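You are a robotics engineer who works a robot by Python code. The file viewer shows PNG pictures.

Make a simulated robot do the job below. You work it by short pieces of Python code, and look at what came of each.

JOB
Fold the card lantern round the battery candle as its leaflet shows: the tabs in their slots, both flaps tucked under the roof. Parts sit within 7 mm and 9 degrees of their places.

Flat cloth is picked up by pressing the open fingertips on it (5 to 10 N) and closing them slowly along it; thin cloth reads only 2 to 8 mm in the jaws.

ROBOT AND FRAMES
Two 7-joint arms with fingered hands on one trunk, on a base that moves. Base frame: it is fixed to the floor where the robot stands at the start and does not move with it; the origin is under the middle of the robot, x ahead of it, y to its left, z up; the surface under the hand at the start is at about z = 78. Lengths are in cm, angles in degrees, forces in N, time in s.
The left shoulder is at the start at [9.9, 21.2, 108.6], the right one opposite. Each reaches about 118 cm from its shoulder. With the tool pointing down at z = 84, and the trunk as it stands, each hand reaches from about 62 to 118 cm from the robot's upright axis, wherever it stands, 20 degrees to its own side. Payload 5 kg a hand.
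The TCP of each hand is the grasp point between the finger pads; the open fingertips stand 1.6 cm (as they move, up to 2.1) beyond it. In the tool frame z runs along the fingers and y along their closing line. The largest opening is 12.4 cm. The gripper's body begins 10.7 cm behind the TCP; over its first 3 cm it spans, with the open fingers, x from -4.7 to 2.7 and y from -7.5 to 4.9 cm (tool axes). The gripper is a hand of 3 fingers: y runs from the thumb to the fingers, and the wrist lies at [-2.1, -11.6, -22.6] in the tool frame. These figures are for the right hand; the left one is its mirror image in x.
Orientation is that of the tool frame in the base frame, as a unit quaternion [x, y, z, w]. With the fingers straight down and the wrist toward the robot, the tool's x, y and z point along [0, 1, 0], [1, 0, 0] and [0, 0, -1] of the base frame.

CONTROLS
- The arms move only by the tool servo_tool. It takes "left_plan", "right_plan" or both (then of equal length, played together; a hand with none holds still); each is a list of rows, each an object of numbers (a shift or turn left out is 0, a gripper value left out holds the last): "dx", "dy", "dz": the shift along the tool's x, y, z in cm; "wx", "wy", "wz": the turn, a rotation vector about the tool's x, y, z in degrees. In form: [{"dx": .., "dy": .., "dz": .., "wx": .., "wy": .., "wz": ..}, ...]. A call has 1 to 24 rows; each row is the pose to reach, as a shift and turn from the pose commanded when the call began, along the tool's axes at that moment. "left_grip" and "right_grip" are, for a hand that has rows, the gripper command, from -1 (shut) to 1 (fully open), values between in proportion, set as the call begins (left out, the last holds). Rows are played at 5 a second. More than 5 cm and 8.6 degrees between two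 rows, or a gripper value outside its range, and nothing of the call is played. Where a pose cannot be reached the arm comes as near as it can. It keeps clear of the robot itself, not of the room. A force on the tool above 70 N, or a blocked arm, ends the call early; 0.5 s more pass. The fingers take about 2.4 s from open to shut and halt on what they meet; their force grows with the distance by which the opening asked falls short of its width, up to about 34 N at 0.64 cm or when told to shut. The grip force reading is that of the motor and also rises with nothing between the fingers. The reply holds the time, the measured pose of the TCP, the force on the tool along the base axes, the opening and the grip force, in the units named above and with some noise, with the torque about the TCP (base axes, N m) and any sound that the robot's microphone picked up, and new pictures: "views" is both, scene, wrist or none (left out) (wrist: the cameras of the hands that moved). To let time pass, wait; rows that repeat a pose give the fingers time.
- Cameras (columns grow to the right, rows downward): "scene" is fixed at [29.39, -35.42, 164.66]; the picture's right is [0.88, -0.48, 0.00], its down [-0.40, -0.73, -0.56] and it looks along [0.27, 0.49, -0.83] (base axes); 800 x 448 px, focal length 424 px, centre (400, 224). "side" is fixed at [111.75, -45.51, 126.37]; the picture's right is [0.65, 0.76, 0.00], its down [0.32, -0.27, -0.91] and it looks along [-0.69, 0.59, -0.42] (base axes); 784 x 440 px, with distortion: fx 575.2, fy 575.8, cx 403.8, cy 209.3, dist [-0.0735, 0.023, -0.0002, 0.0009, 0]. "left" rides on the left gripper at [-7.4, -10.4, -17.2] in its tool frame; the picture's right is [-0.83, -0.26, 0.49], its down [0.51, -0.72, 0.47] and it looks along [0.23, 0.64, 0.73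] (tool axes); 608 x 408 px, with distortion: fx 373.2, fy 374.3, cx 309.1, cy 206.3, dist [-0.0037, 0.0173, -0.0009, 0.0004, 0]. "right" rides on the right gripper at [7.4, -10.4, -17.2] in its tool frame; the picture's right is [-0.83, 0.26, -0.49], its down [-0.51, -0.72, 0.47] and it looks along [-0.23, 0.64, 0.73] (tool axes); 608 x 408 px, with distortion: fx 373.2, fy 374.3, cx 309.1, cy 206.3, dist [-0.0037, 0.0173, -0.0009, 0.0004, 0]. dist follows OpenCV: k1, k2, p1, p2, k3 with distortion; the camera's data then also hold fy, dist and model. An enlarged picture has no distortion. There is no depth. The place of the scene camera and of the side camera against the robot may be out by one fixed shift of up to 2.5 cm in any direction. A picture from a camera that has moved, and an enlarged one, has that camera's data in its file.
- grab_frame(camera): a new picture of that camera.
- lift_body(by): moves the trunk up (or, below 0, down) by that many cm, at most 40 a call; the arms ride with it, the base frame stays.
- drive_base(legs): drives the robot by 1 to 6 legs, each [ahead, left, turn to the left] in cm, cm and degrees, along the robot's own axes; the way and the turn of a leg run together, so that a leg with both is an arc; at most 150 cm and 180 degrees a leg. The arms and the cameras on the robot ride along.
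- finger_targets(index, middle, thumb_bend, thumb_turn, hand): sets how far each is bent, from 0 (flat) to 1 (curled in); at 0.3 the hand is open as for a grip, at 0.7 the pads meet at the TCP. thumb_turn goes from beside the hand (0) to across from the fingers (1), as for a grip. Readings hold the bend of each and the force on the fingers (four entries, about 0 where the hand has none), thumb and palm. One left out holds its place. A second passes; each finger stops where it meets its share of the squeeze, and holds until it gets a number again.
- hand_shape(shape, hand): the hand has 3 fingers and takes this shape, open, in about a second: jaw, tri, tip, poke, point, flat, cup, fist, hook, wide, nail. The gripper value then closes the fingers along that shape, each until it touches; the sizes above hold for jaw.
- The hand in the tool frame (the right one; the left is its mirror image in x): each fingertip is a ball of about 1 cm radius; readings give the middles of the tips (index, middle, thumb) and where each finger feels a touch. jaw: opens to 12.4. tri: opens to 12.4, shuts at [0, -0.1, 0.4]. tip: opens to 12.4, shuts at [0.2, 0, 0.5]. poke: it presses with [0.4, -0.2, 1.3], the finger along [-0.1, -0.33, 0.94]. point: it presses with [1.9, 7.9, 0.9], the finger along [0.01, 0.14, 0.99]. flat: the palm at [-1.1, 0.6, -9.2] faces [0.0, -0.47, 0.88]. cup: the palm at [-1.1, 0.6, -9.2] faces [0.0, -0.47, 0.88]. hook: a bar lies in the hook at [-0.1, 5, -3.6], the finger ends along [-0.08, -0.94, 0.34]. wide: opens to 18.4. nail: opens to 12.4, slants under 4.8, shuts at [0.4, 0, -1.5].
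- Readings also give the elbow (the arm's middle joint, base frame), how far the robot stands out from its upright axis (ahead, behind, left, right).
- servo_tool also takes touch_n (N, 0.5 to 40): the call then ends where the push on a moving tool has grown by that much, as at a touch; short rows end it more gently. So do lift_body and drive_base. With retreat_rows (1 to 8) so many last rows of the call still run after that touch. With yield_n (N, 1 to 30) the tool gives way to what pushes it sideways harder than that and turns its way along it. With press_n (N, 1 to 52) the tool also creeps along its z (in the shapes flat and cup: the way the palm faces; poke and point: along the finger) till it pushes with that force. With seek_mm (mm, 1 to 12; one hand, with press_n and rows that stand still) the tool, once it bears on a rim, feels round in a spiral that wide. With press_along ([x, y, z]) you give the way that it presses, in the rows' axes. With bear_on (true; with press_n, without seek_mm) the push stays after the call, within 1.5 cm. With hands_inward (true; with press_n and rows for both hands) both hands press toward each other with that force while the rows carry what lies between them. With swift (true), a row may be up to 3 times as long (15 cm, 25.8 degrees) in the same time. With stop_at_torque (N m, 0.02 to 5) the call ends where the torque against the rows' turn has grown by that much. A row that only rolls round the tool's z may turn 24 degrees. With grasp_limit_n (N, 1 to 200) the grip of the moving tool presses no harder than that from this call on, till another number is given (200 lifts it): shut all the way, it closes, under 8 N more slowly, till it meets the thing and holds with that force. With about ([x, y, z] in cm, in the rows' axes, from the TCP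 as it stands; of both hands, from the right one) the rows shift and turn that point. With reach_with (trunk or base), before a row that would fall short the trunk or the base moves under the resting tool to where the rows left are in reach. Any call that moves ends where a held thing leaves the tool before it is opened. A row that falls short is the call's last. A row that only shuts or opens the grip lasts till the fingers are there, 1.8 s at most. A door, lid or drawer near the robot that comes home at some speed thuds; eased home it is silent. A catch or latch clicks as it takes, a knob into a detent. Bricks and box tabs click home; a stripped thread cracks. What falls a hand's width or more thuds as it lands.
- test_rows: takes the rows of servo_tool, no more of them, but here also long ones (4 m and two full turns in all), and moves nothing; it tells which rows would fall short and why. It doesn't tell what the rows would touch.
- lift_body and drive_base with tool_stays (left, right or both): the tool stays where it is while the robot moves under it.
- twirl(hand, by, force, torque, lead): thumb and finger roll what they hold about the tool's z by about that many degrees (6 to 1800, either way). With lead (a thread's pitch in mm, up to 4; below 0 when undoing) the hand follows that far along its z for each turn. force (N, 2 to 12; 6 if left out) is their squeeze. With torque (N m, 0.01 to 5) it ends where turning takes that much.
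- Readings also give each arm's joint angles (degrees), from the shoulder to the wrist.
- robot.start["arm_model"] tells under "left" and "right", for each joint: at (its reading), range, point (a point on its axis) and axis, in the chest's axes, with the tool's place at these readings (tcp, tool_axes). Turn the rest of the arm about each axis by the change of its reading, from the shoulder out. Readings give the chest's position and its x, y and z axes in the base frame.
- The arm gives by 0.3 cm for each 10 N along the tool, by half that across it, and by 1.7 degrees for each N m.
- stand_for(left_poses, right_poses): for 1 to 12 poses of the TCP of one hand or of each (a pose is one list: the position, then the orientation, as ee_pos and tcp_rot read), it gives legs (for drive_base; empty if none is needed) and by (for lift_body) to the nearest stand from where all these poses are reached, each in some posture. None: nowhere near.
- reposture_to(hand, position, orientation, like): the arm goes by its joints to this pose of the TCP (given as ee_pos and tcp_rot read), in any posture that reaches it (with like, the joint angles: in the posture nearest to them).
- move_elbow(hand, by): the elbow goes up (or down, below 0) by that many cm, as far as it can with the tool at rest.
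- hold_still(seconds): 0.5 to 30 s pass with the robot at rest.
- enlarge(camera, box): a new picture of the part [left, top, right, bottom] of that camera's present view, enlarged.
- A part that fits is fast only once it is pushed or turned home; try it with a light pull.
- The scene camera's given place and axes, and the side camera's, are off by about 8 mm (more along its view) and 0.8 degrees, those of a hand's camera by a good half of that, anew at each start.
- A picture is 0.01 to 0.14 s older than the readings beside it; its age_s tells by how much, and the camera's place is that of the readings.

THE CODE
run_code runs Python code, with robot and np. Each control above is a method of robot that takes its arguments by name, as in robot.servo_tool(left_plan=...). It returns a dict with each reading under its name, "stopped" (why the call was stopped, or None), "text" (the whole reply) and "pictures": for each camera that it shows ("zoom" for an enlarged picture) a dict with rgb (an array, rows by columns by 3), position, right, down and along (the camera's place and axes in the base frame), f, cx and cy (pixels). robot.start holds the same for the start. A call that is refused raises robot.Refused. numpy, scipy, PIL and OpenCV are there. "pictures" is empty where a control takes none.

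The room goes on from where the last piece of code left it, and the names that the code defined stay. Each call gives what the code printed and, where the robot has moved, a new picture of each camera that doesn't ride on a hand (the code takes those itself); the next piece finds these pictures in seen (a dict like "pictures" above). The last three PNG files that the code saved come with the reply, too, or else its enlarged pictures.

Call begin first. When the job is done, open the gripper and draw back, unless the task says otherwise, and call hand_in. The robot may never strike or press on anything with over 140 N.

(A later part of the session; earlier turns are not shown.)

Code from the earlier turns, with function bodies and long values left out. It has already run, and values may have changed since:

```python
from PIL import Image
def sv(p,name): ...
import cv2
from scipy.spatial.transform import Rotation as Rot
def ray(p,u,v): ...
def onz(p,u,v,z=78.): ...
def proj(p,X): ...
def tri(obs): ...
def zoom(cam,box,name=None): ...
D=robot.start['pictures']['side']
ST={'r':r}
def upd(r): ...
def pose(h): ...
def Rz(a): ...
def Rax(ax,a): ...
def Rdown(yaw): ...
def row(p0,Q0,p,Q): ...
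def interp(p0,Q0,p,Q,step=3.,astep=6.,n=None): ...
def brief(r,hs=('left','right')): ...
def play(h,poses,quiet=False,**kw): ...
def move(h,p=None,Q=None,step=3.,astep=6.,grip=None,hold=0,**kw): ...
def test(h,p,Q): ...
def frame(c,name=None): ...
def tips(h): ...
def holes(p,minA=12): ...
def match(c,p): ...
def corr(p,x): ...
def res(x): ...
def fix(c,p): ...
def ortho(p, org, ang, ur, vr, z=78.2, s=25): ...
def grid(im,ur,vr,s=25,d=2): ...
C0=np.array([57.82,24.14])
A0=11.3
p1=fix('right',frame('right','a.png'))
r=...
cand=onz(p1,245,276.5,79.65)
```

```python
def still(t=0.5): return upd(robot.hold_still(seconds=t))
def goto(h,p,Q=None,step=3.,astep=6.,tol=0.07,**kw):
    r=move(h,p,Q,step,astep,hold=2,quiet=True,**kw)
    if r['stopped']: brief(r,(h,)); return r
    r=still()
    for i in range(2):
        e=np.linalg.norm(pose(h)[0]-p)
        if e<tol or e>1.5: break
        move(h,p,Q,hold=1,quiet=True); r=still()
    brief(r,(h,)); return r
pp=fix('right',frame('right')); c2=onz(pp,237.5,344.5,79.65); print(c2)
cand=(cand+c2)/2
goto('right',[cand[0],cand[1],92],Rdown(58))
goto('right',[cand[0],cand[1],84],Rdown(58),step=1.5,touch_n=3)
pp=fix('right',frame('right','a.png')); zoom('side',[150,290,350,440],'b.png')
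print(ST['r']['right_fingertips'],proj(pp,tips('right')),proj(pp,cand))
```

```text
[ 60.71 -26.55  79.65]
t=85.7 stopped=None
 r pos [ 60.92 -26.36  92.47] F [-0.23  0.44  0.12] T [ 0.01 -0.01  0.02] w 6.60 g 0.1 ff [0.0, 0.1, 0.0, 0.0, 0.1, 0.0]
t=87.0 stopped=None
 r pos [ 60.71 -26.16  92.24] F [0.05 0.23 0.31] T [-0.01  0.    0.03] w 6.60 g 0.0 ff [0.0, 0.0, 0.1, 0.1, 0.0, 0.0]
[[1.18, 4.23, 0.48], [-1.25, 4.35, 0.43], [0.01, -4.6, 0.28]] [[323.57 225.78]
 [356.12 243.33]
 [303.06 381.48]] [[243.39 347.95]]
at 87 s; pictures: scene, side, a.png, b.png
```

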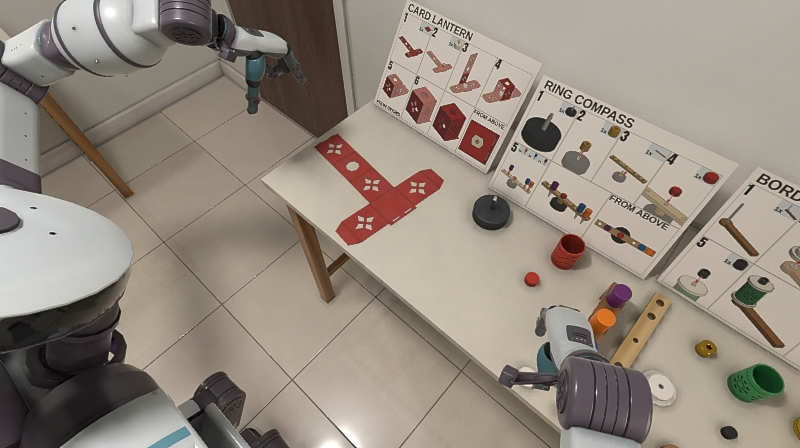

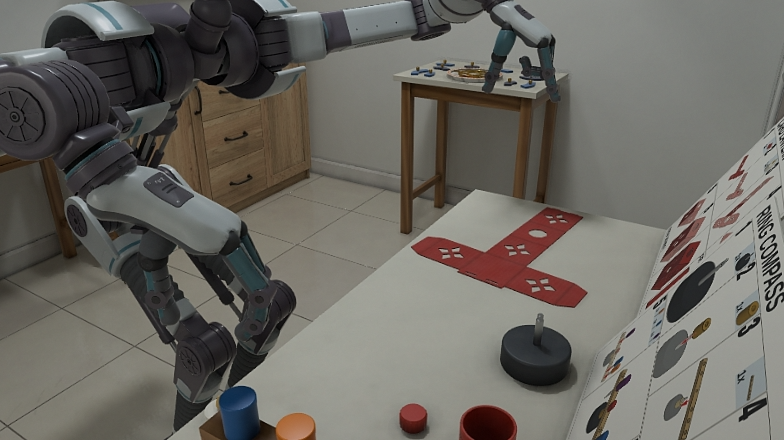

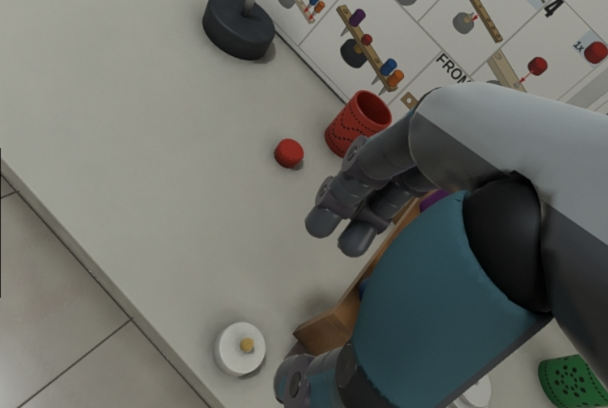

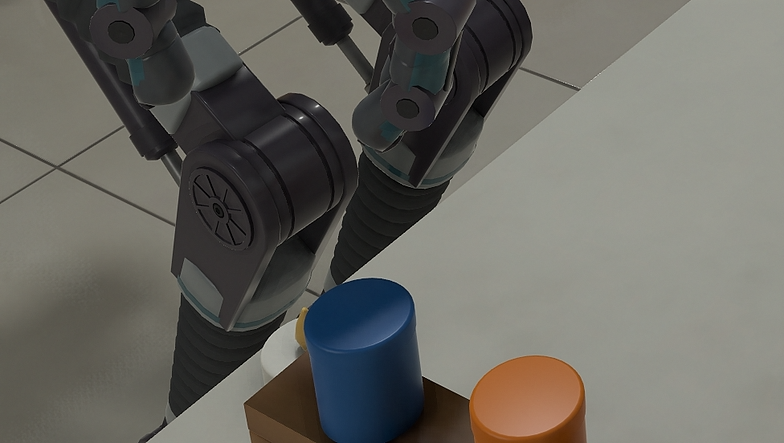

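```python
print(ST['r']['text'])
print(test('right',[cand[0],cand[1],84],Rdown(58)))
for y in (40,50): print(y,test('right',[cand[0],cand[1],79.7],Rdown(y)))
```

```text
time_s: 87.0
left_ee_pos: [41.99, 48.15, 102.43]
left_tcp_rot: [0.576, 0.817, 0.0, 0.0]
left_wrist_force: [-0.6, -0.2, -0.1]
left_mean force: [-0.01, 0.7, 0.06]
left_torque: [-0.03, 0.01, -0.01]
left_gripper_width: 11.86
left_grip_force: 0.0
left_shape: tip
left_bend: [0.32, 0.93, 0.3, 0.97]
left_finger forces: [0.0, 0.0, 0.0, 0.1, 0.0, 0.0]
left_fingertips: [[-0.09, 6.69, 0.34], [1.31, -0.45, -5.76], [0.04, -7.23, 0.22]]
left_joint angles: [133.5, 70.5, -75.8, 122.0, 74.4, -83.3, 51.3]
left_elbow: [-6.67, 67.25, 111.43]
right_ee_pos: [60.71, -26.16, 92.24]
right_tcp_rot: [0.413, 0.911, 0.001, 0.001]
right_wrist_force: [-0.4, 0.2, 0.1]
right_mean force: [0.05, 0.23, 0.31]
right_torque: [-0.01, 0.0, 0.03]
right_gripper_width: 6.6
right_grip_force: 0.0
right_shape: tri
right_bend: [0.48, 0.48, 0.51, 1.0]
right_finger forces: [0.0, 0.0, 0.1, 0.1, 0.0, 0.0]
right_fingertips: [[1.18, 4.23, 0.48], [-1.25, 4.35, 0.43], [0.01, -4.6, 0.28]]
right_joint angles: [132.1, 93.2, -87.2, 121.2, -90.5, 60.7, -172.5]
right_elbow: [21.32, -65.46, 108.93]
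trunk travel left (down, up): [-27.3, 29.0]
robot x, y, heading: [-12.11, -3.93, 19.7]
stands out: [76.2, 29.7, 73.6, 76.9]
chest position: [-4.15, -1.06, 109.74]
chest axes: [[0.7604, 0.2687, -0.5913], [-0.3332, 0.9429, 0.0], [0.5575, 0.197, 0.8065]]
right hand would fall short: row 1 (row 1: joint 7 at its end (1 is at the shoulder); short by 7.9 cm and 16.0 degrees; another posture of the arm reaches the last pose; with reach_with the robot looks for a place from which the rows are in reach)
right fingertips at the last pose, as now bent (base frame): [[62.2, -22.4, 83.4], [64.2, -23.6, 83.5], [58.5, -30.5, 83.6]]
40 every row is in reach
right fingertips at the last pose, as now bent (base frame): [[63.4, -23.0, 79.1], [65.0, -24.8, 79.2], [57.4, -29.6, 79.3]]
50 right hand would fall short: row 1 (row 1: joint 7 at its end (1 is at the shoulder); short by 11.5 cm and 9.0 degrees; another posture of the arm reaches the last pose; with reach_with the robot looks for a place from which the rows are in reach)
right fingertips at the last pose, as now bent (base frame): [[62.7, -22.6, 79.1], [64.6, -24.2, 79.2], [58.0, -30.1, 79.3]]
at 87 s; pictures: scene, side
```

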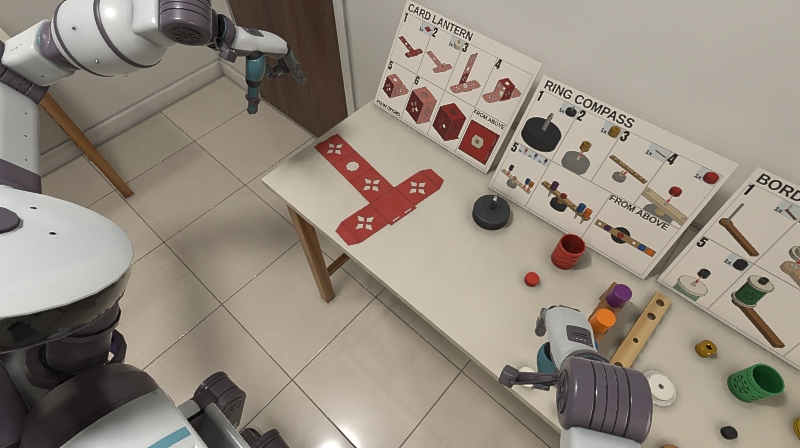

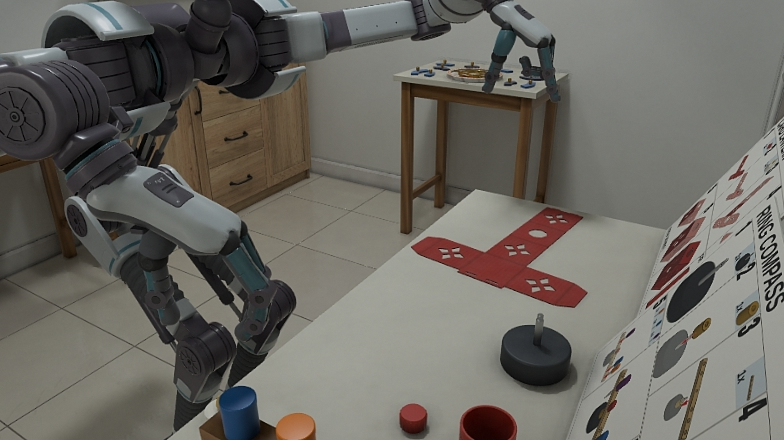

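```python
move('right',[54,-27,106],Rdown(30),hold=1)
j=ST['r']['right_joint angles']; print(j)
like=list(j); like[4]+=180; like[5]=-like[5]; like[6]+=180
try:
    r=upd(robot.reposture_to(hand='right',position=[54,-27,106],orientation=list(Rdown(30).as_quat()),like=like)); print(r['text'])
except robot.Refused as e: print(e)
print(test('right',[cand[0],cand[1],79.7],Rdown(58)))
```

```text
t=88.7 stopped=None
 r pos [ 53.97 -26.66 105.92] F [-1.3 -0.3  0.4] T [-0.01 -0.01 -0.01] w 6.61 g 0.0 ff [0.1, 0.0, 0.1, 0.0, 0.0, 0.1]
[138.0, 93.9, -71.9, 127.4, -87.4, 80.4, -155.6]
time_s: 96.0
left_ee_pos: [42.0, 48.16, 102.43]
left_tcp_rot: [0.576, 0.817, 0.0, 0.0]
left_wrist_force: [0.1, -0.8, 0.1]
left_torque: [0.0, 0.06, -0.01]
left_gripper_width: 11.86
left_grip_force: 0.0
left_shape: tip
left_bend: [0.32, 0.93, 0.3, 0.97]
left_finger forces: [0.0, 0.0, 0.1, 0.1, 0.0, 0.0]
left_fingertips: [[-0.09, 6.69, 0.34], [1.31, -0.45, -5.76], [0.04, -7.23, 0.22]]
left_joint angles: [133.8, 70.5, -75.5, 121.9, 74.6, -83.6, 51.2]
left_elbow: [-6.33, 67.12, 111.39]
right_ee_pos: [54.01, -26.89, 105.94]
right_tcp_rot: [0.5, 0.866, 0.001, -0.001]
right_wrist_force: [0.7, -0.9, -0.2]
right_torque: [0.0, -0.01, -0.02]
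right_gripper_width: 6.61
right_grip_force: 0.1
right_shape: tri
right_bend: [0.48, 0.48, 0.51, 1.0]
right_finger forces: [0.0, 0.0, 0.1, 0.0, 0.0, 0.1]
right_fingertips: [[1.18, 4.23, 0.48], [-1.33, 4.23, 0.4], [0.01, -4.6, 0.28]]
right_joint angles: [125.4, 94.6, -59.2, 126.9, 93.8, -79.5, 24.0]
right_elbow: [19.77, -65.69, 110.02]
trunk travel left (down, up): [-27.3, 29.0]
robot x, y, heading: [-12.11, -3.93, 19.7]
stands out: [76.2, 29.8, 73.6, 77.3]
chest position: [-4.1, -1.02, 109.27]
chest axes: [[0.7588, 0.2681, -0.5936], [-0.3332, 0.9429, 0.0], [0.5597, 0.1978, 0.8047]]
every row is in reach
right fingertips at the last pose, as now bent (base frame): [[62.0, -22.5, 79.2], [64.2, -23.8, 79.4], [58.4, -30.6, 79.5]]
at 96 s; pictures: scene, side
```

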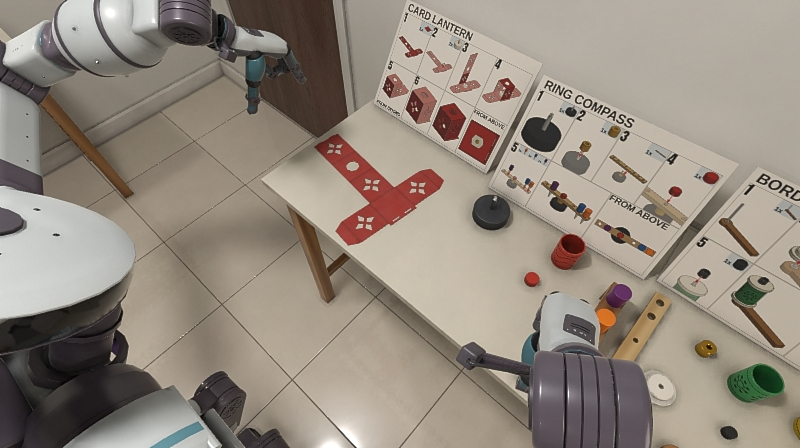

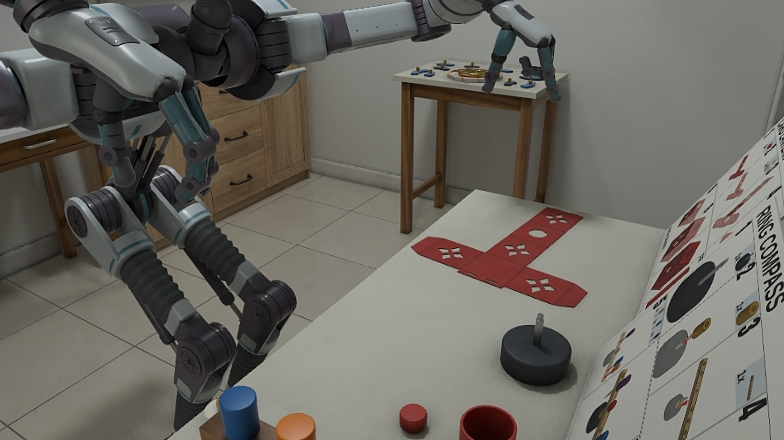

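```python
goto('right',[cand[0],cand[1],93],Rdown(58))
goto('right',[cand[0],cand[1],83],Rdown(58),step=1.5,touch_n=3)
pp=fix('right',frame('right','a.png')); zoom('side',[150,290,350,440],'b.png')
print(ST['r']['right_fingertips'],proj(pp,tips('right')),proj(pp,cand))
```

```text
t=100.5 stopped=None
 r pos [ 60.65 -26.57  92.98] F [ 0.26  0.08 -0.34] T [ 0.01 -0.04 -0.02] w 6.61 g 0.0 ff [0.0, 0.0, 0.1, 0.0, 0.1, 0.0]
t=107.7 stopped=None
 r pos [ 60.89 -26.79  82.87] F [-0.16 -0.38  0.2 ] T [0.   0.05 0.  ] w 6.61 g 0.0 ff [0.0, 0.0, 0.0, 0.0, 0.1, 0.1]
[[1.18, 4.23, 0.48], [-1.38, 4.25, 0.39], [0.01, -4.6, 0.28]] [[323.34 228.62]
 [357.65 248.13]
 [302.6  384.95]] [[296.87 309.2 ]]
at 108 s; pictures: scene, side, a.png, b.png
```

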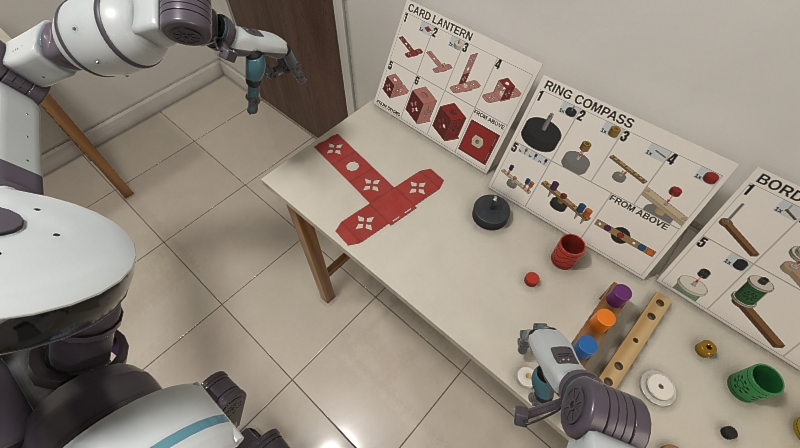

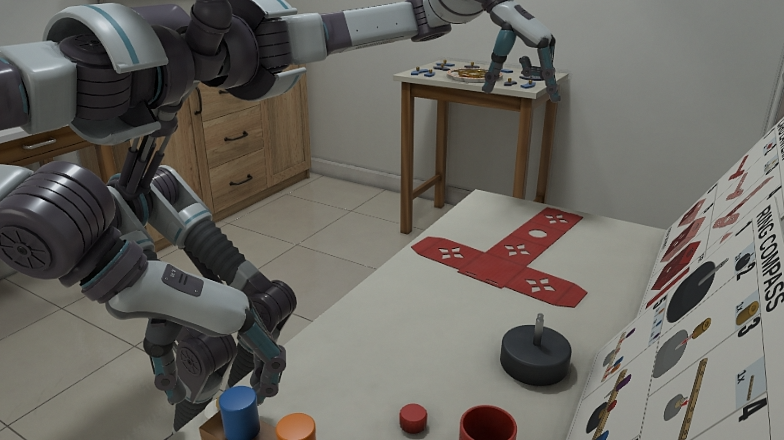

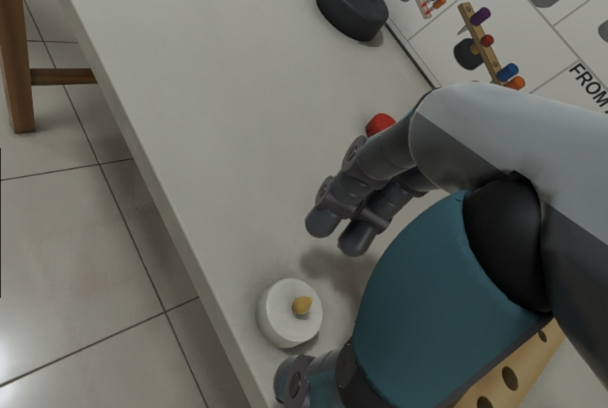

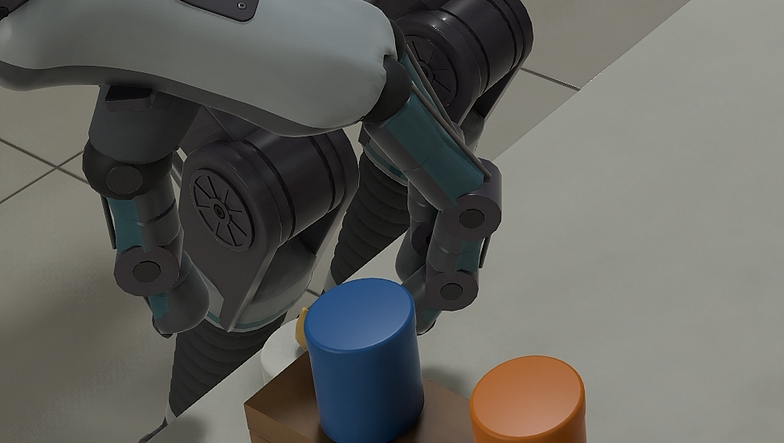

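```python
r=move('right',[cand[0]-0.05,cand[1],79.75],Rdown(58),step=0.5,touch_n=2.5,hold=2)
r=move('right',grip=-0.25,hold=5,grasp_limit_n=6)
frame('right','a.png')
r=move('right',grip=-0.6,hold=8,grasp_limit_n=6)
print(r['right_fingertips'],tips('right'))
frame('right','b.png')
```

```text
t=109.7 stopped=None
 r pos [ 60.51 -26.57  79.89] F [-0.41  0.18  0.54] T [-0.02 -0.01  0.03] w 6.61 g 0.1 ff [0.0, 0.0, 0.1, 0.0, 0.0, 0.0]
t=112.1 stopped=None
 r pos [ 60.51 -26.56  79.89] F [-0.02  0.18  0.  ] T [0. 0. 0.] w 4.65 g 0.1 ff [0.1, 0.0, 0.0, 0.1, 0.1, 0.0]
t=114.7 stopped=None
 r pos [ 60.51 -26.56  79.89] F [-0.01  0.15  0.17] T [0.04 0.01 0.04] w 3.15 g 4.6 ff [0.9, 2.7, 0.0, 0.0, 3.6, 0.0]
  ! right_touch: [[0.63, 1.61, 0.52], [-0.94, 1.65, 0.51], [0.18, -1.78, 0.4]]
[[1.26, 2.35, 0.53], [-1.21, 2.48, 0.51], [0.0, -2.7, 0.29]] [[ 60.69 -23.9   79.36]
 [ 62.85 -25.1   79.37]
 [ 59.08 -28.85  79.61]]
at 115 s; pictures: scene, side, a.png, b.png
```

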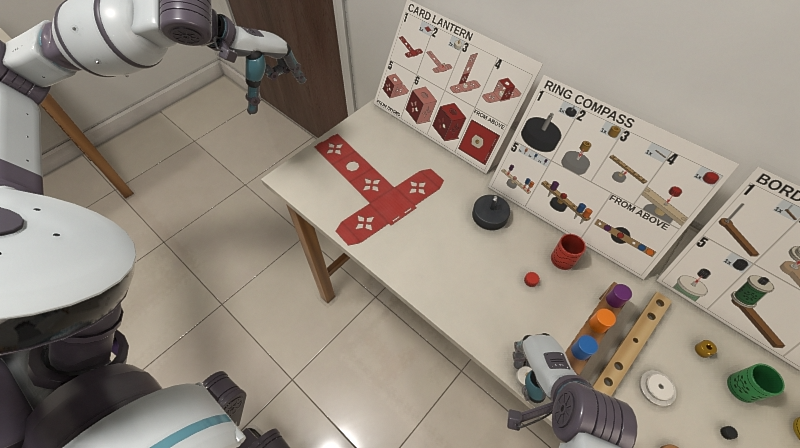

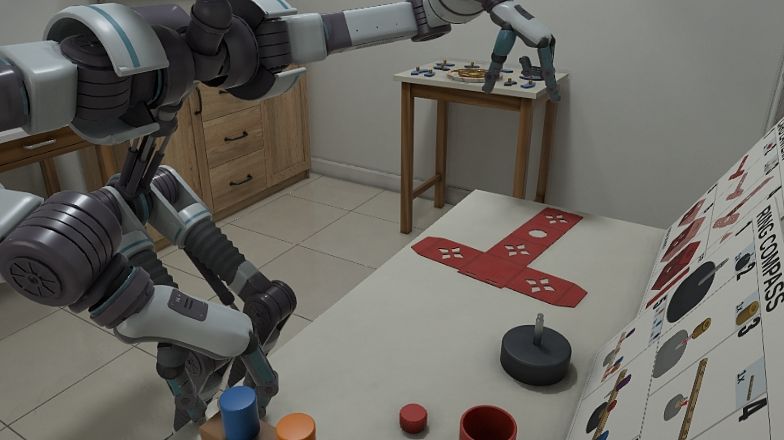

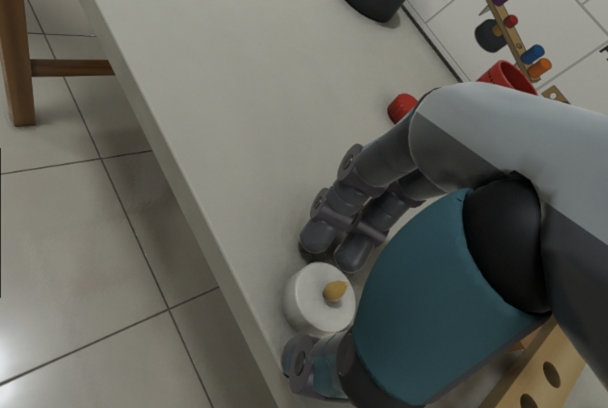

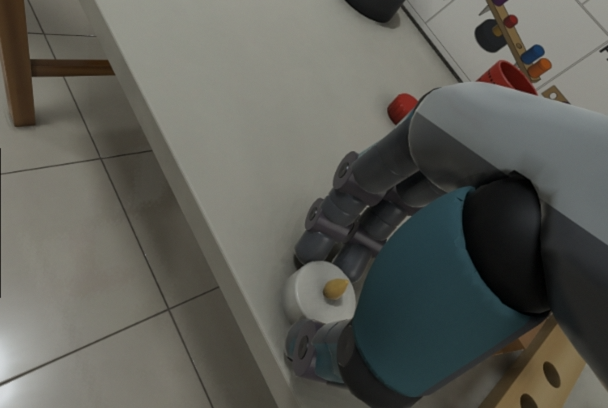

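```python
CMD={'left':None,'right':None}
def cmd(h,blend=0.3):
    p,Q=pose(h)
    if CMD[h] is None: return p,Q
    pc,Qc=CMD[h]
    if np.linalg.norm(pc-p)>1.5: return p,Q
    F=np.linalg.norm(ST['r'].get(h+'_mean force',ST['r'][h+'_wrist_force']))
    if F>2.0: blend=0
    return pc+blend*(p-pc), Rot.from_rotvec(blend*(Q*Qc.inv()).as_rotvec())*Qc
def play2(PL,quiet=False,**kw):
    # PL: dict hand -> list of poses (equal length)
    PL={h:list(v) for h,v in PL.items()}; r=None
    while len(next(iter(PL.values()))):
        args={};last={}
        for h in PL:
            p0,Q0=cmd(h); ch=PL[h][:24]; PL[h]=PL[h][24:]
            args[h+'_plan']=[row(p0,Q0,*x) for x in ch]; last[h]=ch[-1]
        r=upd(robot.servo_tool(**args,**kw))
        bad=False
        for h in PL:
            if r['stopped'] or any(k in kw for k in('press_n','yield_n')): CMD[h]=None
            else:
                CMD[h]=(np.array(last[h][0],float),last[h][1])
                if np.linalg.norm(pose(h)[0]-CMD[h][0])>1.0: print('!! short',h,pose(h)[0],CMD[h][0],r[h+'_joint angles']); CMD[h]=None; bad=True
        if r['stopped'] or bad: break
    if not quiet: brief(r,tuple(PL))
    return r
def play(h,poses,quiet=False,**kw): return play2({h:poses},quiet,**kw)
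def move(h,p=None,Q=None,step=3.,astep=6.,grip=None,hold=0,**kw):
    p0,Q0=cmd(h)
    if p is None: p=p0
    if Q is None: Q=Q0
    ps=interp(p0,Q0,p,Q,step,astep); ps+= [ps[-1]]*hold
    if grip is not None: kw[h+'_grip']=grip
    return play(h,ps,**kw)
p,Q=pose('right')
r=move('right',p+[0,0,1.2],step=0.4,hold=2)
frame('right','a.png')
if r['right_gripper_width']>2.8 and r['right_finger forces'][4]>1:
    r=move('right',[62,-18,82],step=1.5)
    r=move('right',[58,10,82.5],Rdown(30),step=2,hold=1)
    frame('right','b.png')
```

```text
t=116.0 stopped=None
 r pos [ 60.65 -26.35  81.1 ] F [ 0.25 -0.22  0.48] T [-0.03  0.05  0.01] w 3.15 g 3.7 ff [1.0, 2.6, 0.0, 0.0, 3.6, 0.0]
  ! right_touch: [[0.65, 1.62, 0.55], [-1.05, 1.65, 0.53], [0.03, -1.74, 0.41]]
t=117.7 stopped=None
 r pos [ 62.17 -18.11  81.98] F [1.1 0.6 0.7] T [-0.01  0.03  0.  ] w 3.15 g 3.9 ff [1.0, 2.7, 0.0, 0.1, 3.5, 0.0]
  ! right_touch: [[0.7, 1.63, 0.47], [-1.05, 1.71, 0.54], [0.09, -1.78, 0.39]]
t=121.4 stopped=None
 r pos [58.06 10.11 82.57] F [0.4 0.4 0.2] T [-0.01  0.02  0.02] w 2.92 g 3.5 ff [0.9, 2.8, 0.0, 0.0, 3.4, 0.0]
  ! right_touch: [[0.7, 1.58, 0.54], [-0.95, 1.65, 0.44], [0.09, -1.81, 0.33]]
at 121 s; pictures: scene, side, a.png, b.png
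```

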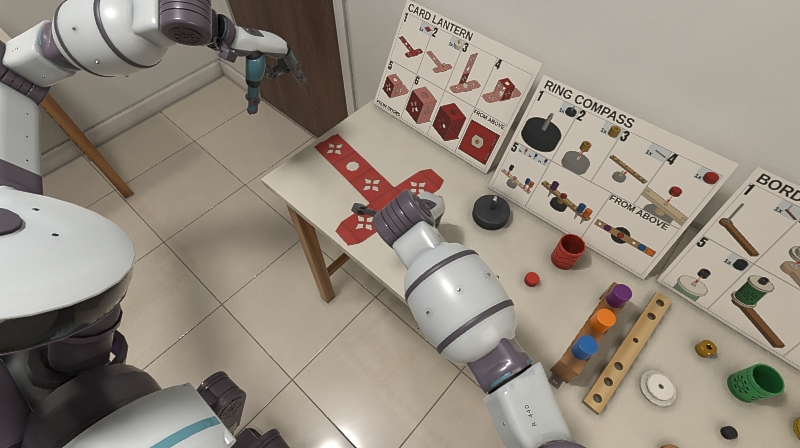

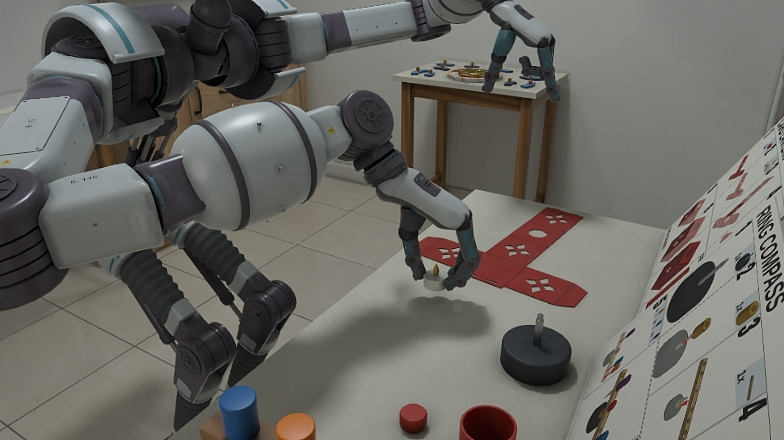

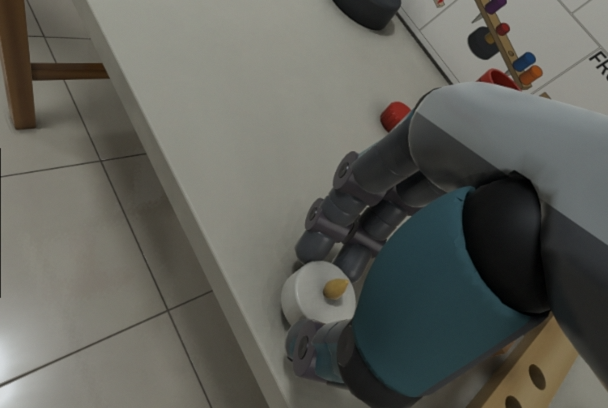

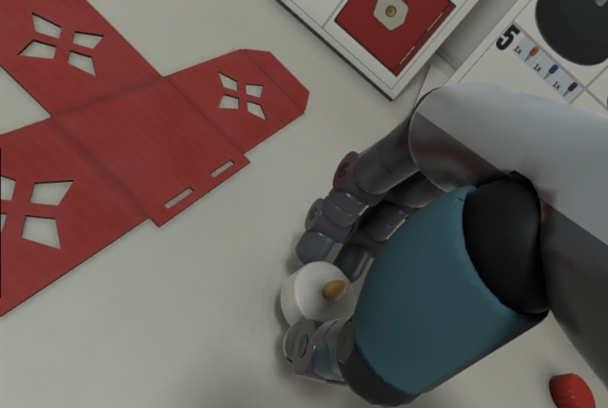

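```python
r=move('right',[C0[0],C0[1],81.2],Rdown(30),step=2,hold=1)
frame('right','a.png')
r=move('right',[C0[0],C0[1],79.9],step=0.3,touch_n=2)
r=still(); brief(r,('right',))
frame('right','b.png'); zoom('side',[440,220,540,290],'c.png')
```

```text
t=123.5 stopped=None
 r pos [58.   24.14 81.28] F [-0.2  0.  -0.8] T [0.05 0.03 0.03] w 2.92 g 4.1 ff [0.9, 2.8, 0.0, 0.1, 3.6, 0.1]
  ! right_touch: [[0.75, 1.57, 0.55], [-1.06, 1.71, 0.51], [0.06, -1.79, 0.34]]
t=125.2 stopped=stopped in row 5 (right hand): the force on the tool changed by as much as was asked; the commanded pose now lies on the row's line, as far along as the tool got
 r pos [57.85 24.13 80.17] F [-0.4  1.1  0.7] T [-0.02  0.01 -0.02] w 2.95 g 5.0 ff [0.9, 3.1, 0.1, 0.1, 4.1, 0.1]
  ! right_touch: [[0.72, 1.54, 0.55], [-0.96, 1.65, 0.51], [0.0, -1.74, 0.38]]
  ! stopped in row 5 (right hand): the force on the tool changed by as much as was asked; the commanded pose now lies on the row's line, as far along as the tool got
t=125.8 stopped=None
 r pos [57.85 24.13 80.17] F [-0.19  0.33  0.81] T [ 0.01 -0.02 -0.02] w 2.95 g 4.5 ff [1.0, 3.0, 0.1, 0.0, 4.0, 0.0]
  ! right_touch: [[0.67, 1.55, 0.49], [-1.04, 1.73, 0.51], [0.07, -1.79, 0.35]]
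at 126 s; pictures: scene, side, a.png, b.png, c.png
```

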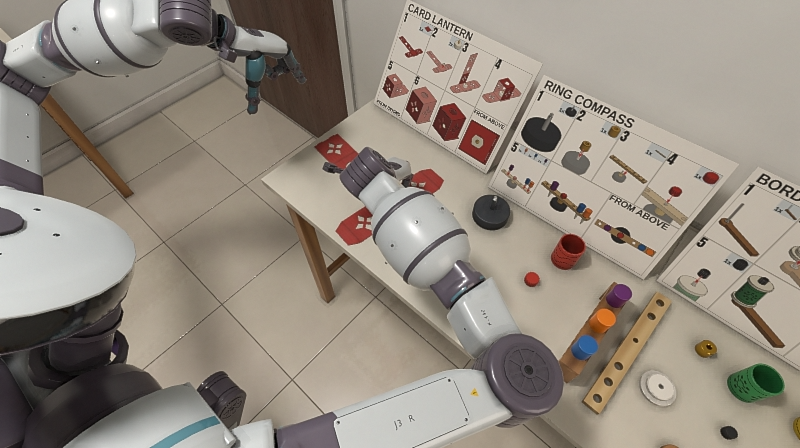

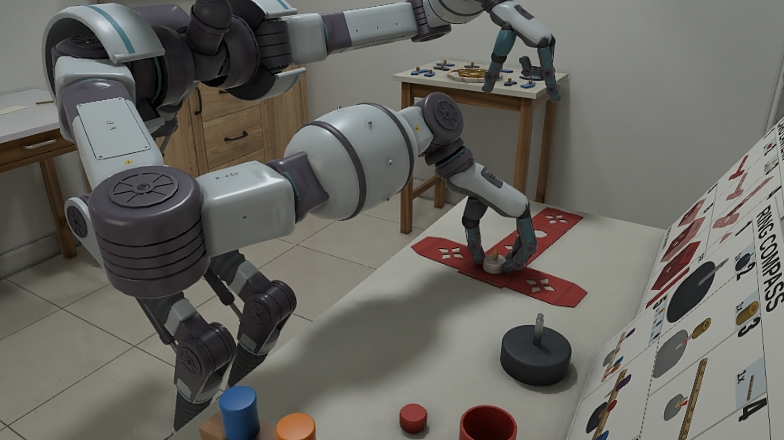

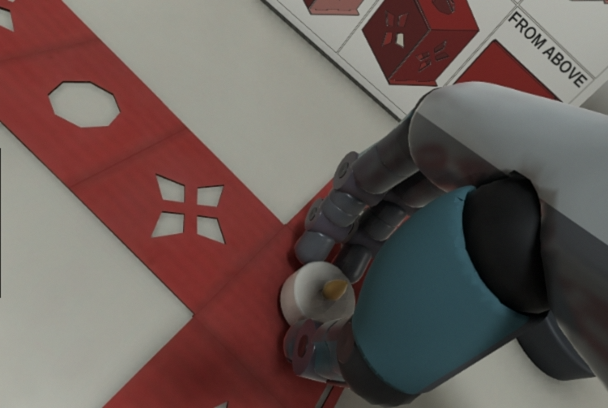

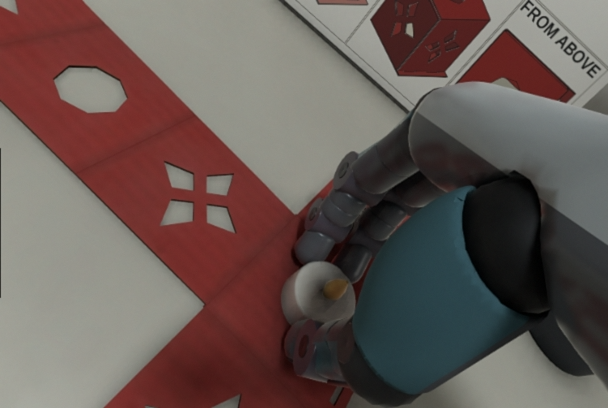

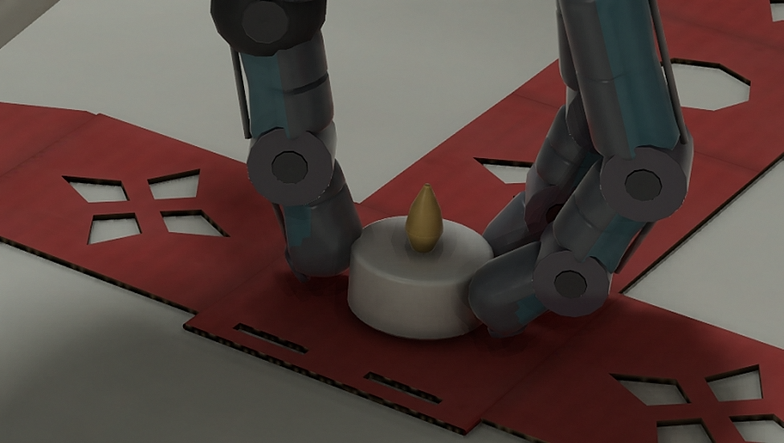

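```python
r=move('right',grip=-0.05,hold=8)
r=move('right',[C0[0],C0[1],88],step=1.5)
r=move('right',[54,10,94],Rdown(11),grip=1,hold=3,grasp_limit_n=200)
still()
pp=fix('right',frame('right','a.png')); zz=fix('side',zoom('side',[440,220,540,290],'c.png'))
im=ortho(pp,C0,A0,(-7,7),(-7,7),s=45); im2=ortho(pp,C0,A0,(-7,7),(-7,7),z=79.85,s=45)
Image.fromarray(np.hstack([grid(im,(-7,7),(-7,7),45,1),grid(im2,(-7,7),(-7,7),45,1)])).save('b.png')
```

```text
t=128.9 stopped=None
 r pos [57.87 24.12 80.14] F [-0.11  0.05 -0.02] T [-0.03  0.01  0.02] w 5.67 g 0.0 ff [0.0, 0.0, 0.0, 0.0, 0.0, 0.0]
t=130.6 stopped=None
 r pos [57.71 24.23 87.82] F [-0.6 -0.2  0. ] T [-0.02 -0.01 -0.01] w 5.67 g 0.0 ff [0.1, 0.1, 0.0, 0.1, 0.1, 0.1]
t=132.6 stopped=None
 r pos [54.07 10.08 94.01] F [-0.14 -0.47  0.35] T [-0.02 -0.03  0.01] w 11.76 g 0.0 ff [0.0, 0.1, 0.0, 0.1, 0.0, 0.0]
at 133 s; pictures: scene, side, a.png, c.png, b.png
```

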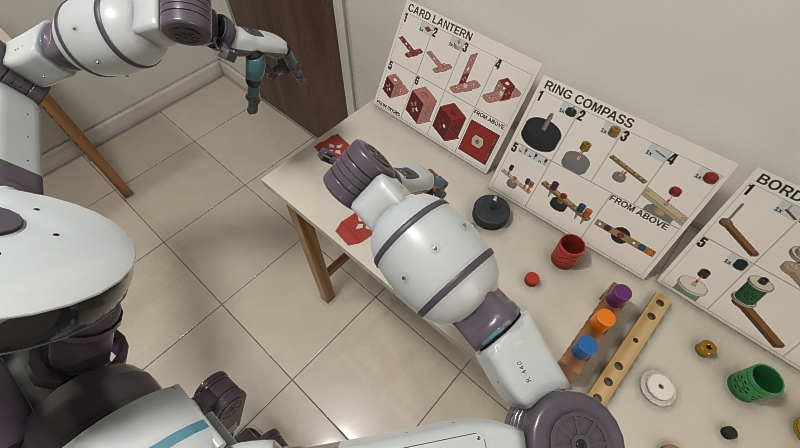

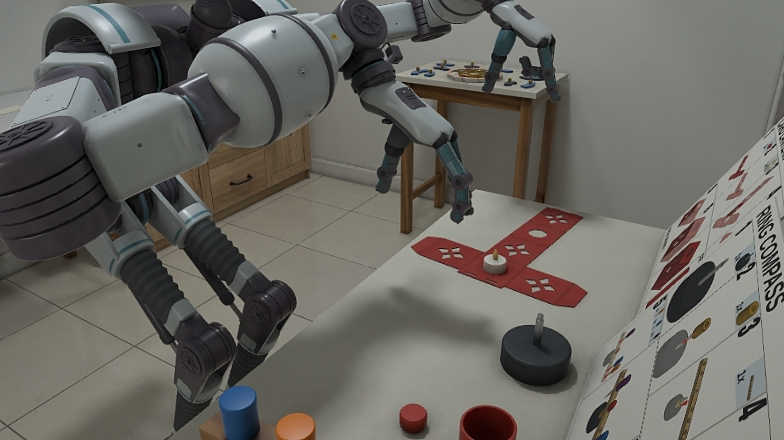

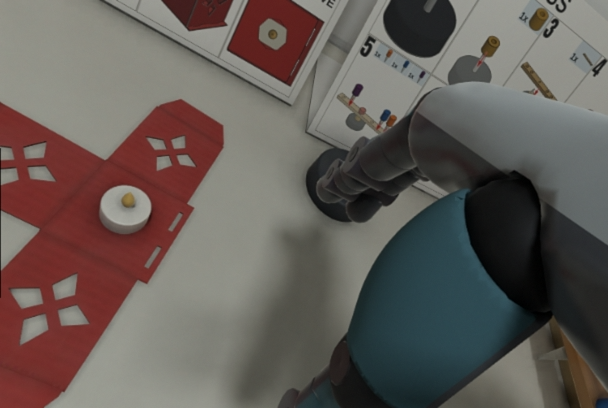

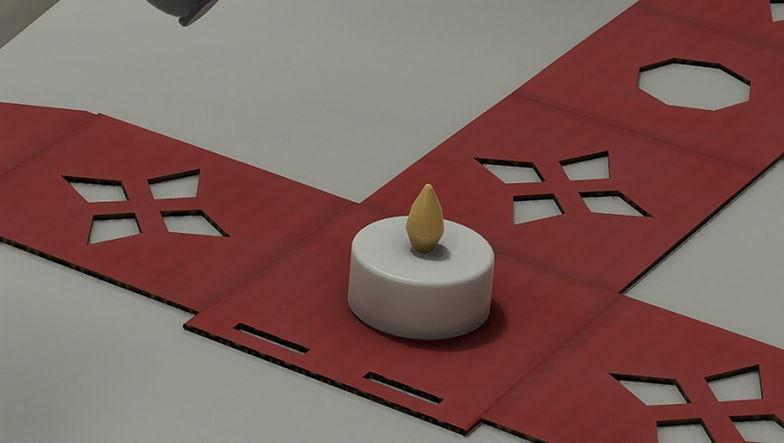

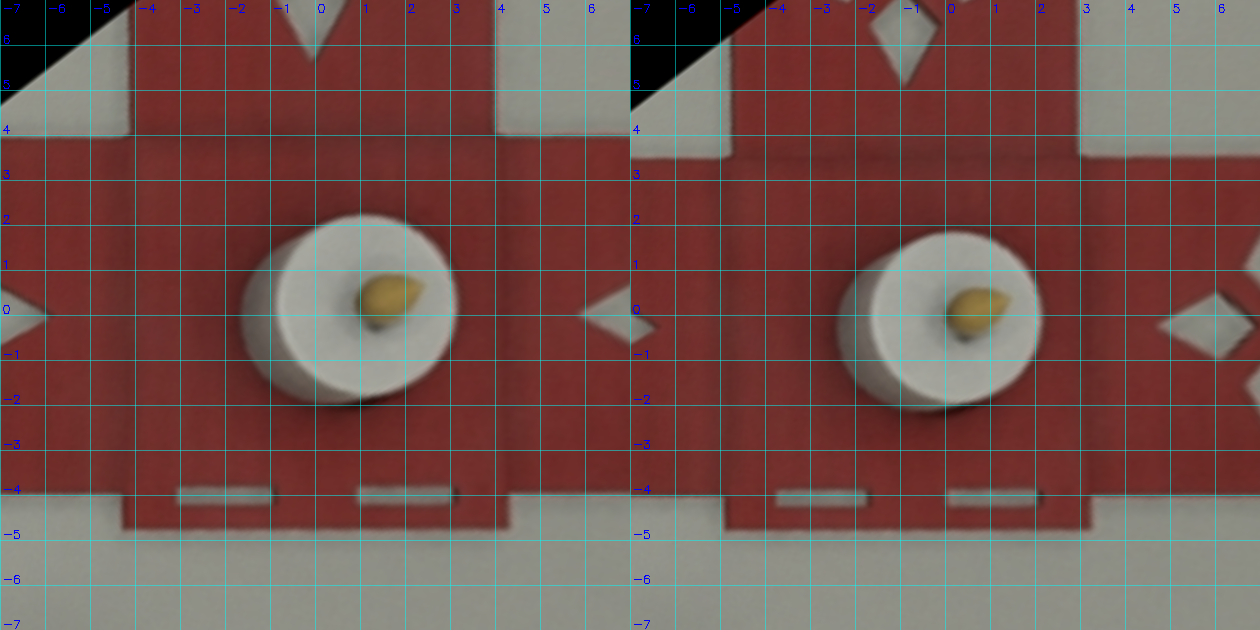

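```python
Dc=fix('side',D)
yy=np.array(Dc['right']); zz_=np.array(Dc['down']); xx=np.cross(yy,zz_)
Qs=Rot.from_matrix(np.array([xx,yy,zz_]).T)
P=np.array(Dc['position'])+58*np.array(Dc['along']); print(P, test('right',P,Qs))
upd(robot.hand_shape(shape='nail',hand='right'))
move('right',[58,0,102],Rdown(30),quiet=True)
move('right',P,Qs,hold=2)
def handshot(h='right',s=30,yr=(-10,10),zr=(-13,3),x=0):
    p,Q=pose(h); c=proj(Dc,p+Q.apply([0,0,-5]))[0]
    z=fix('side',zoom('side',[int(c[0]-130),int(c[1]-95),int(c[0]+130),int(c[1]+95)]))
    Y,Z=np.meshgrid(np.arange(yr[0],yr[1],1/s),np.arange(zr[0],zr[1],1/s))
    X=p+Q.apply(np.stack([np.full(Y.size,x),Y.ravel(),Z.ravel()],1))
    uv=proj(z,X).reshape(Y.shape+(2,)).astype(np.float32)
    im=cv2.remap(z['rgb'],uv[...,0],uv[...,1],cv2.INTER_CUBIC)
    im=np.clip(im.astype(float)*1.6,0,255).astype(np.uint8)
    im=grid(im,yr,(-zr[1],-zr[0]),s,2)
    for t in ST['r'][h+'_fingertips']: cv2.circle(im,(int((t[1]-yr[0])*s),int((t[2]-zr[0])*s)),3,(255,0,0),-1)
    return im
ims=[]
for g in (0.2,-0.3,-0.6,-1):
    r=move('right',grip=g,hold=8,quiet=True); print(g,r['right_gripper_width'],r['right_fingertips'],r['right_bend']); ims.append(handshot())
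Image.fromarray(np.vstack([np.hstack(ims[:2]),np.hstack(ims[2:])])).save('a.png')
```

```text
[ 72.48  -8.99 103.81] every row is in reach
right fingertips at the last pose, as now bent (base frame): [[76.3, -3.1, 102.9], [78.0, -4.6, 103.8], [67.7, -14.7, 103.5]]
t=139.8 stopped=None
 r pos [ 72.36  -8.84 103.8 ] F [ 0.59  0.02 -0.19] T [-0.01 -0.01 -0.01] w 11.37 g 0.0 ff [0.0, 0.0, 0.0, 0.0, 0.1, 0.1]
0.2 7.5 [[0.03, 4.71, 0.54], [-1.24, -0.39, -5.64], [0.03, -4.67, 0.38]] [0.45, 0.93, 0.46, 1.0]
-0.3 4.4 [[0.32, 3.21, -1.47], [-1.24, -0.39, -5.64], [0.19, -3.15, -1.65]] [0.66, 0.93, 0.47, 1.0]
-0.6 2.52 [[0.51, 2.25, -1.44], [-1.24, -0.39, -5.64], [0.3, -2.28, -1.68]] [0.72, 0.93, 0.5, 1.0]
-1 0.02 [[0.63, 0.51, -1.54], [-1.33, -0.43, -6.95], [0.21, -0.8, -1.75]] [0.76, 1.0, 0.55, 1.0]
at 152 s; pictures: scene, side, a.png
```

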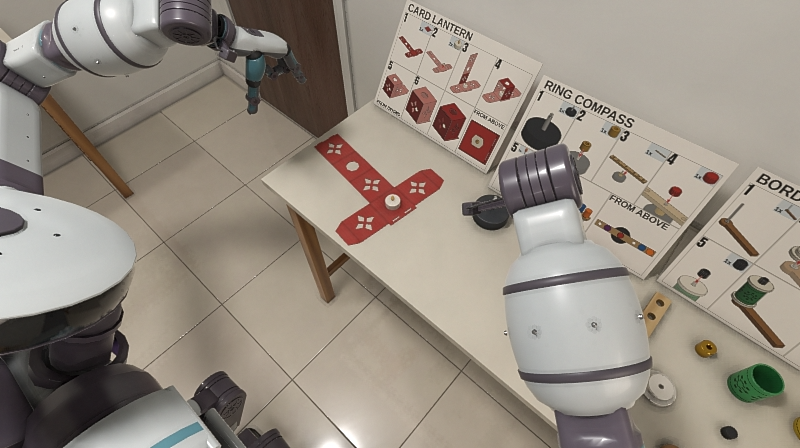

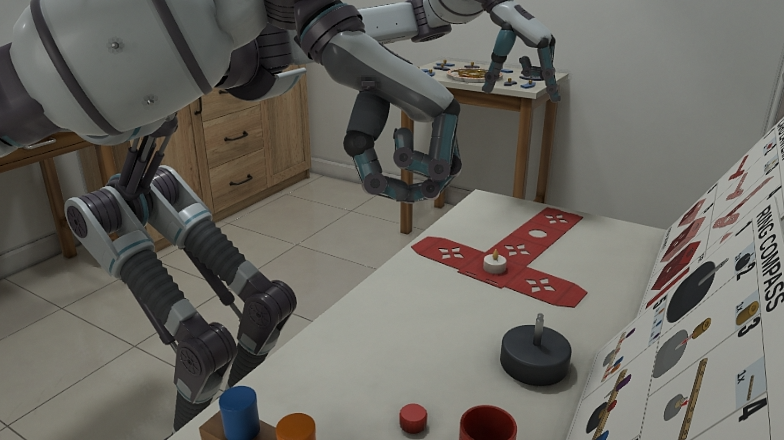

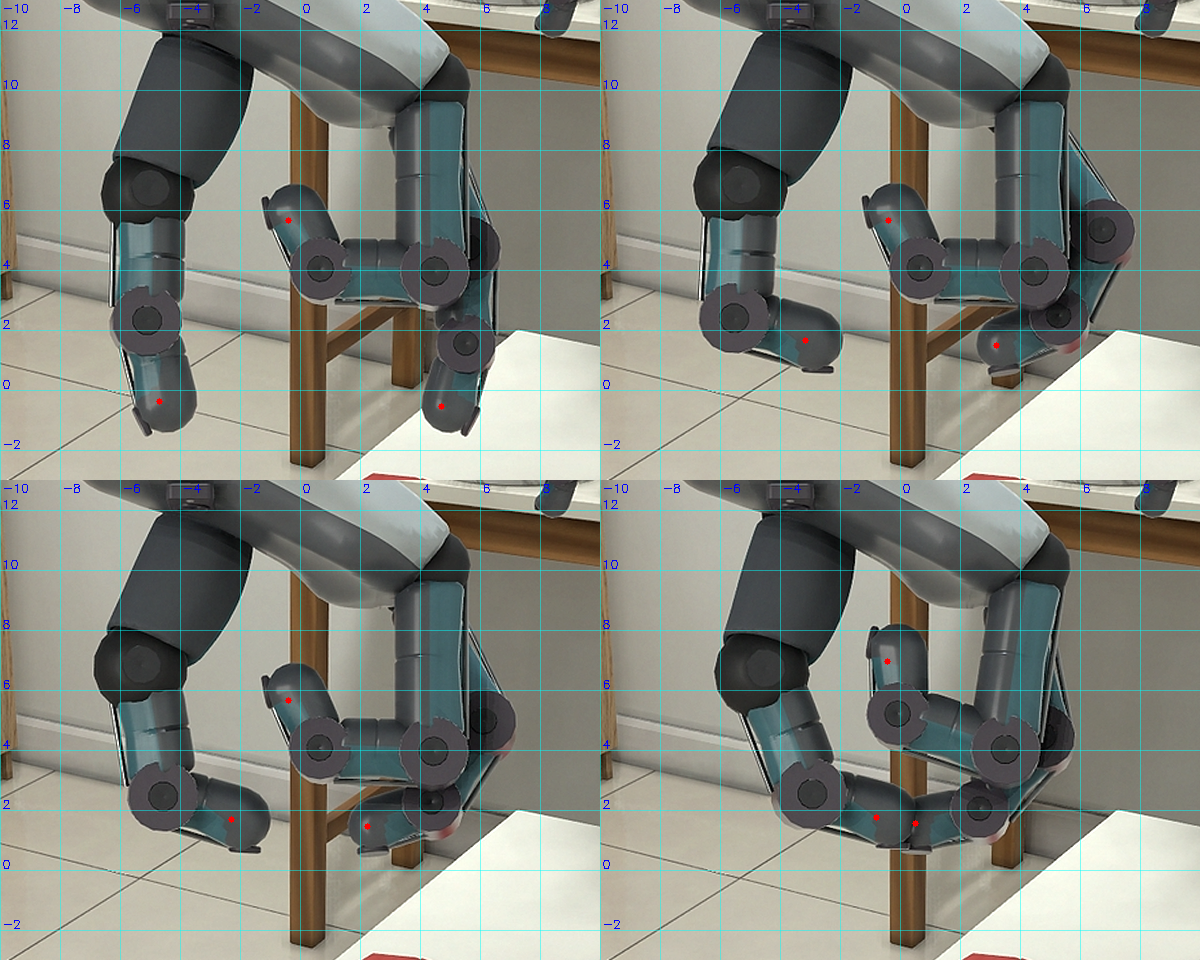

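```python
ims=[]
for sh,g in (('jaw',-0.6),('jaw',-1),('tri',-1),('tip',-1),('poke',None),('point',None)):
    if ST['r']['right_shape']!=sh: upd(robot.hand_shape(shape=sh,hand='right'))
    r=move('right',grip=g,hold=12,quiet=True); print(sh,g,r['right_gripper_width'],r['right_fingertips'],r['right_bend']); ims.append(handshot(s=24))
Image.fromarray(np.vstack([np.hstack(ims[:3]),np.hstack(ims[3:])])).save('a.png')
```

```text
jaw -0.6 2.44 [[0.77, 2.22, 0.47], [-1.57, 2.17, 0.5], [0.02, -2.27, 0.35]] [0.62, 0.62, 0.62, 1.0]
jaw -1 0.0 [[0.74, 0.45, 0.54], [-1.46, 0.17, 0.27], [-0.13, -0.5, 0.17]] [0.71, 0.72, 0.72, 1.0]
tri -1 0.0 [[0.73, 0.87, 0.53], [-1.38, 0.18, 0.27], [-0.2, 0.19, -0.18]] [0.7, 0.72, 0.76, 1.0]
tip -1 0.0 [[0.34, 0.6, 0.5], [-1.33, -0.48, -5.91], [-0.09, -0.7, 0.27]] [0.7, 0.94, 0.7, 1.0]
poke None 0.0 [[0.58, 0.13, 0.37], [-1.28, -0.48, -5.56], [0.9, -0.48, -5.01]] [0.71, 0.93, 1.0, 1.0]
point None 0.0 [[1.75, 7.18, 0.22], [-1.44, -0.79, -7.01], [2.39, 3.74, -3.22]] [0.28, 1.0, 0.99, 0.87]
at 188 s; pictures: scene, side, a.png
```

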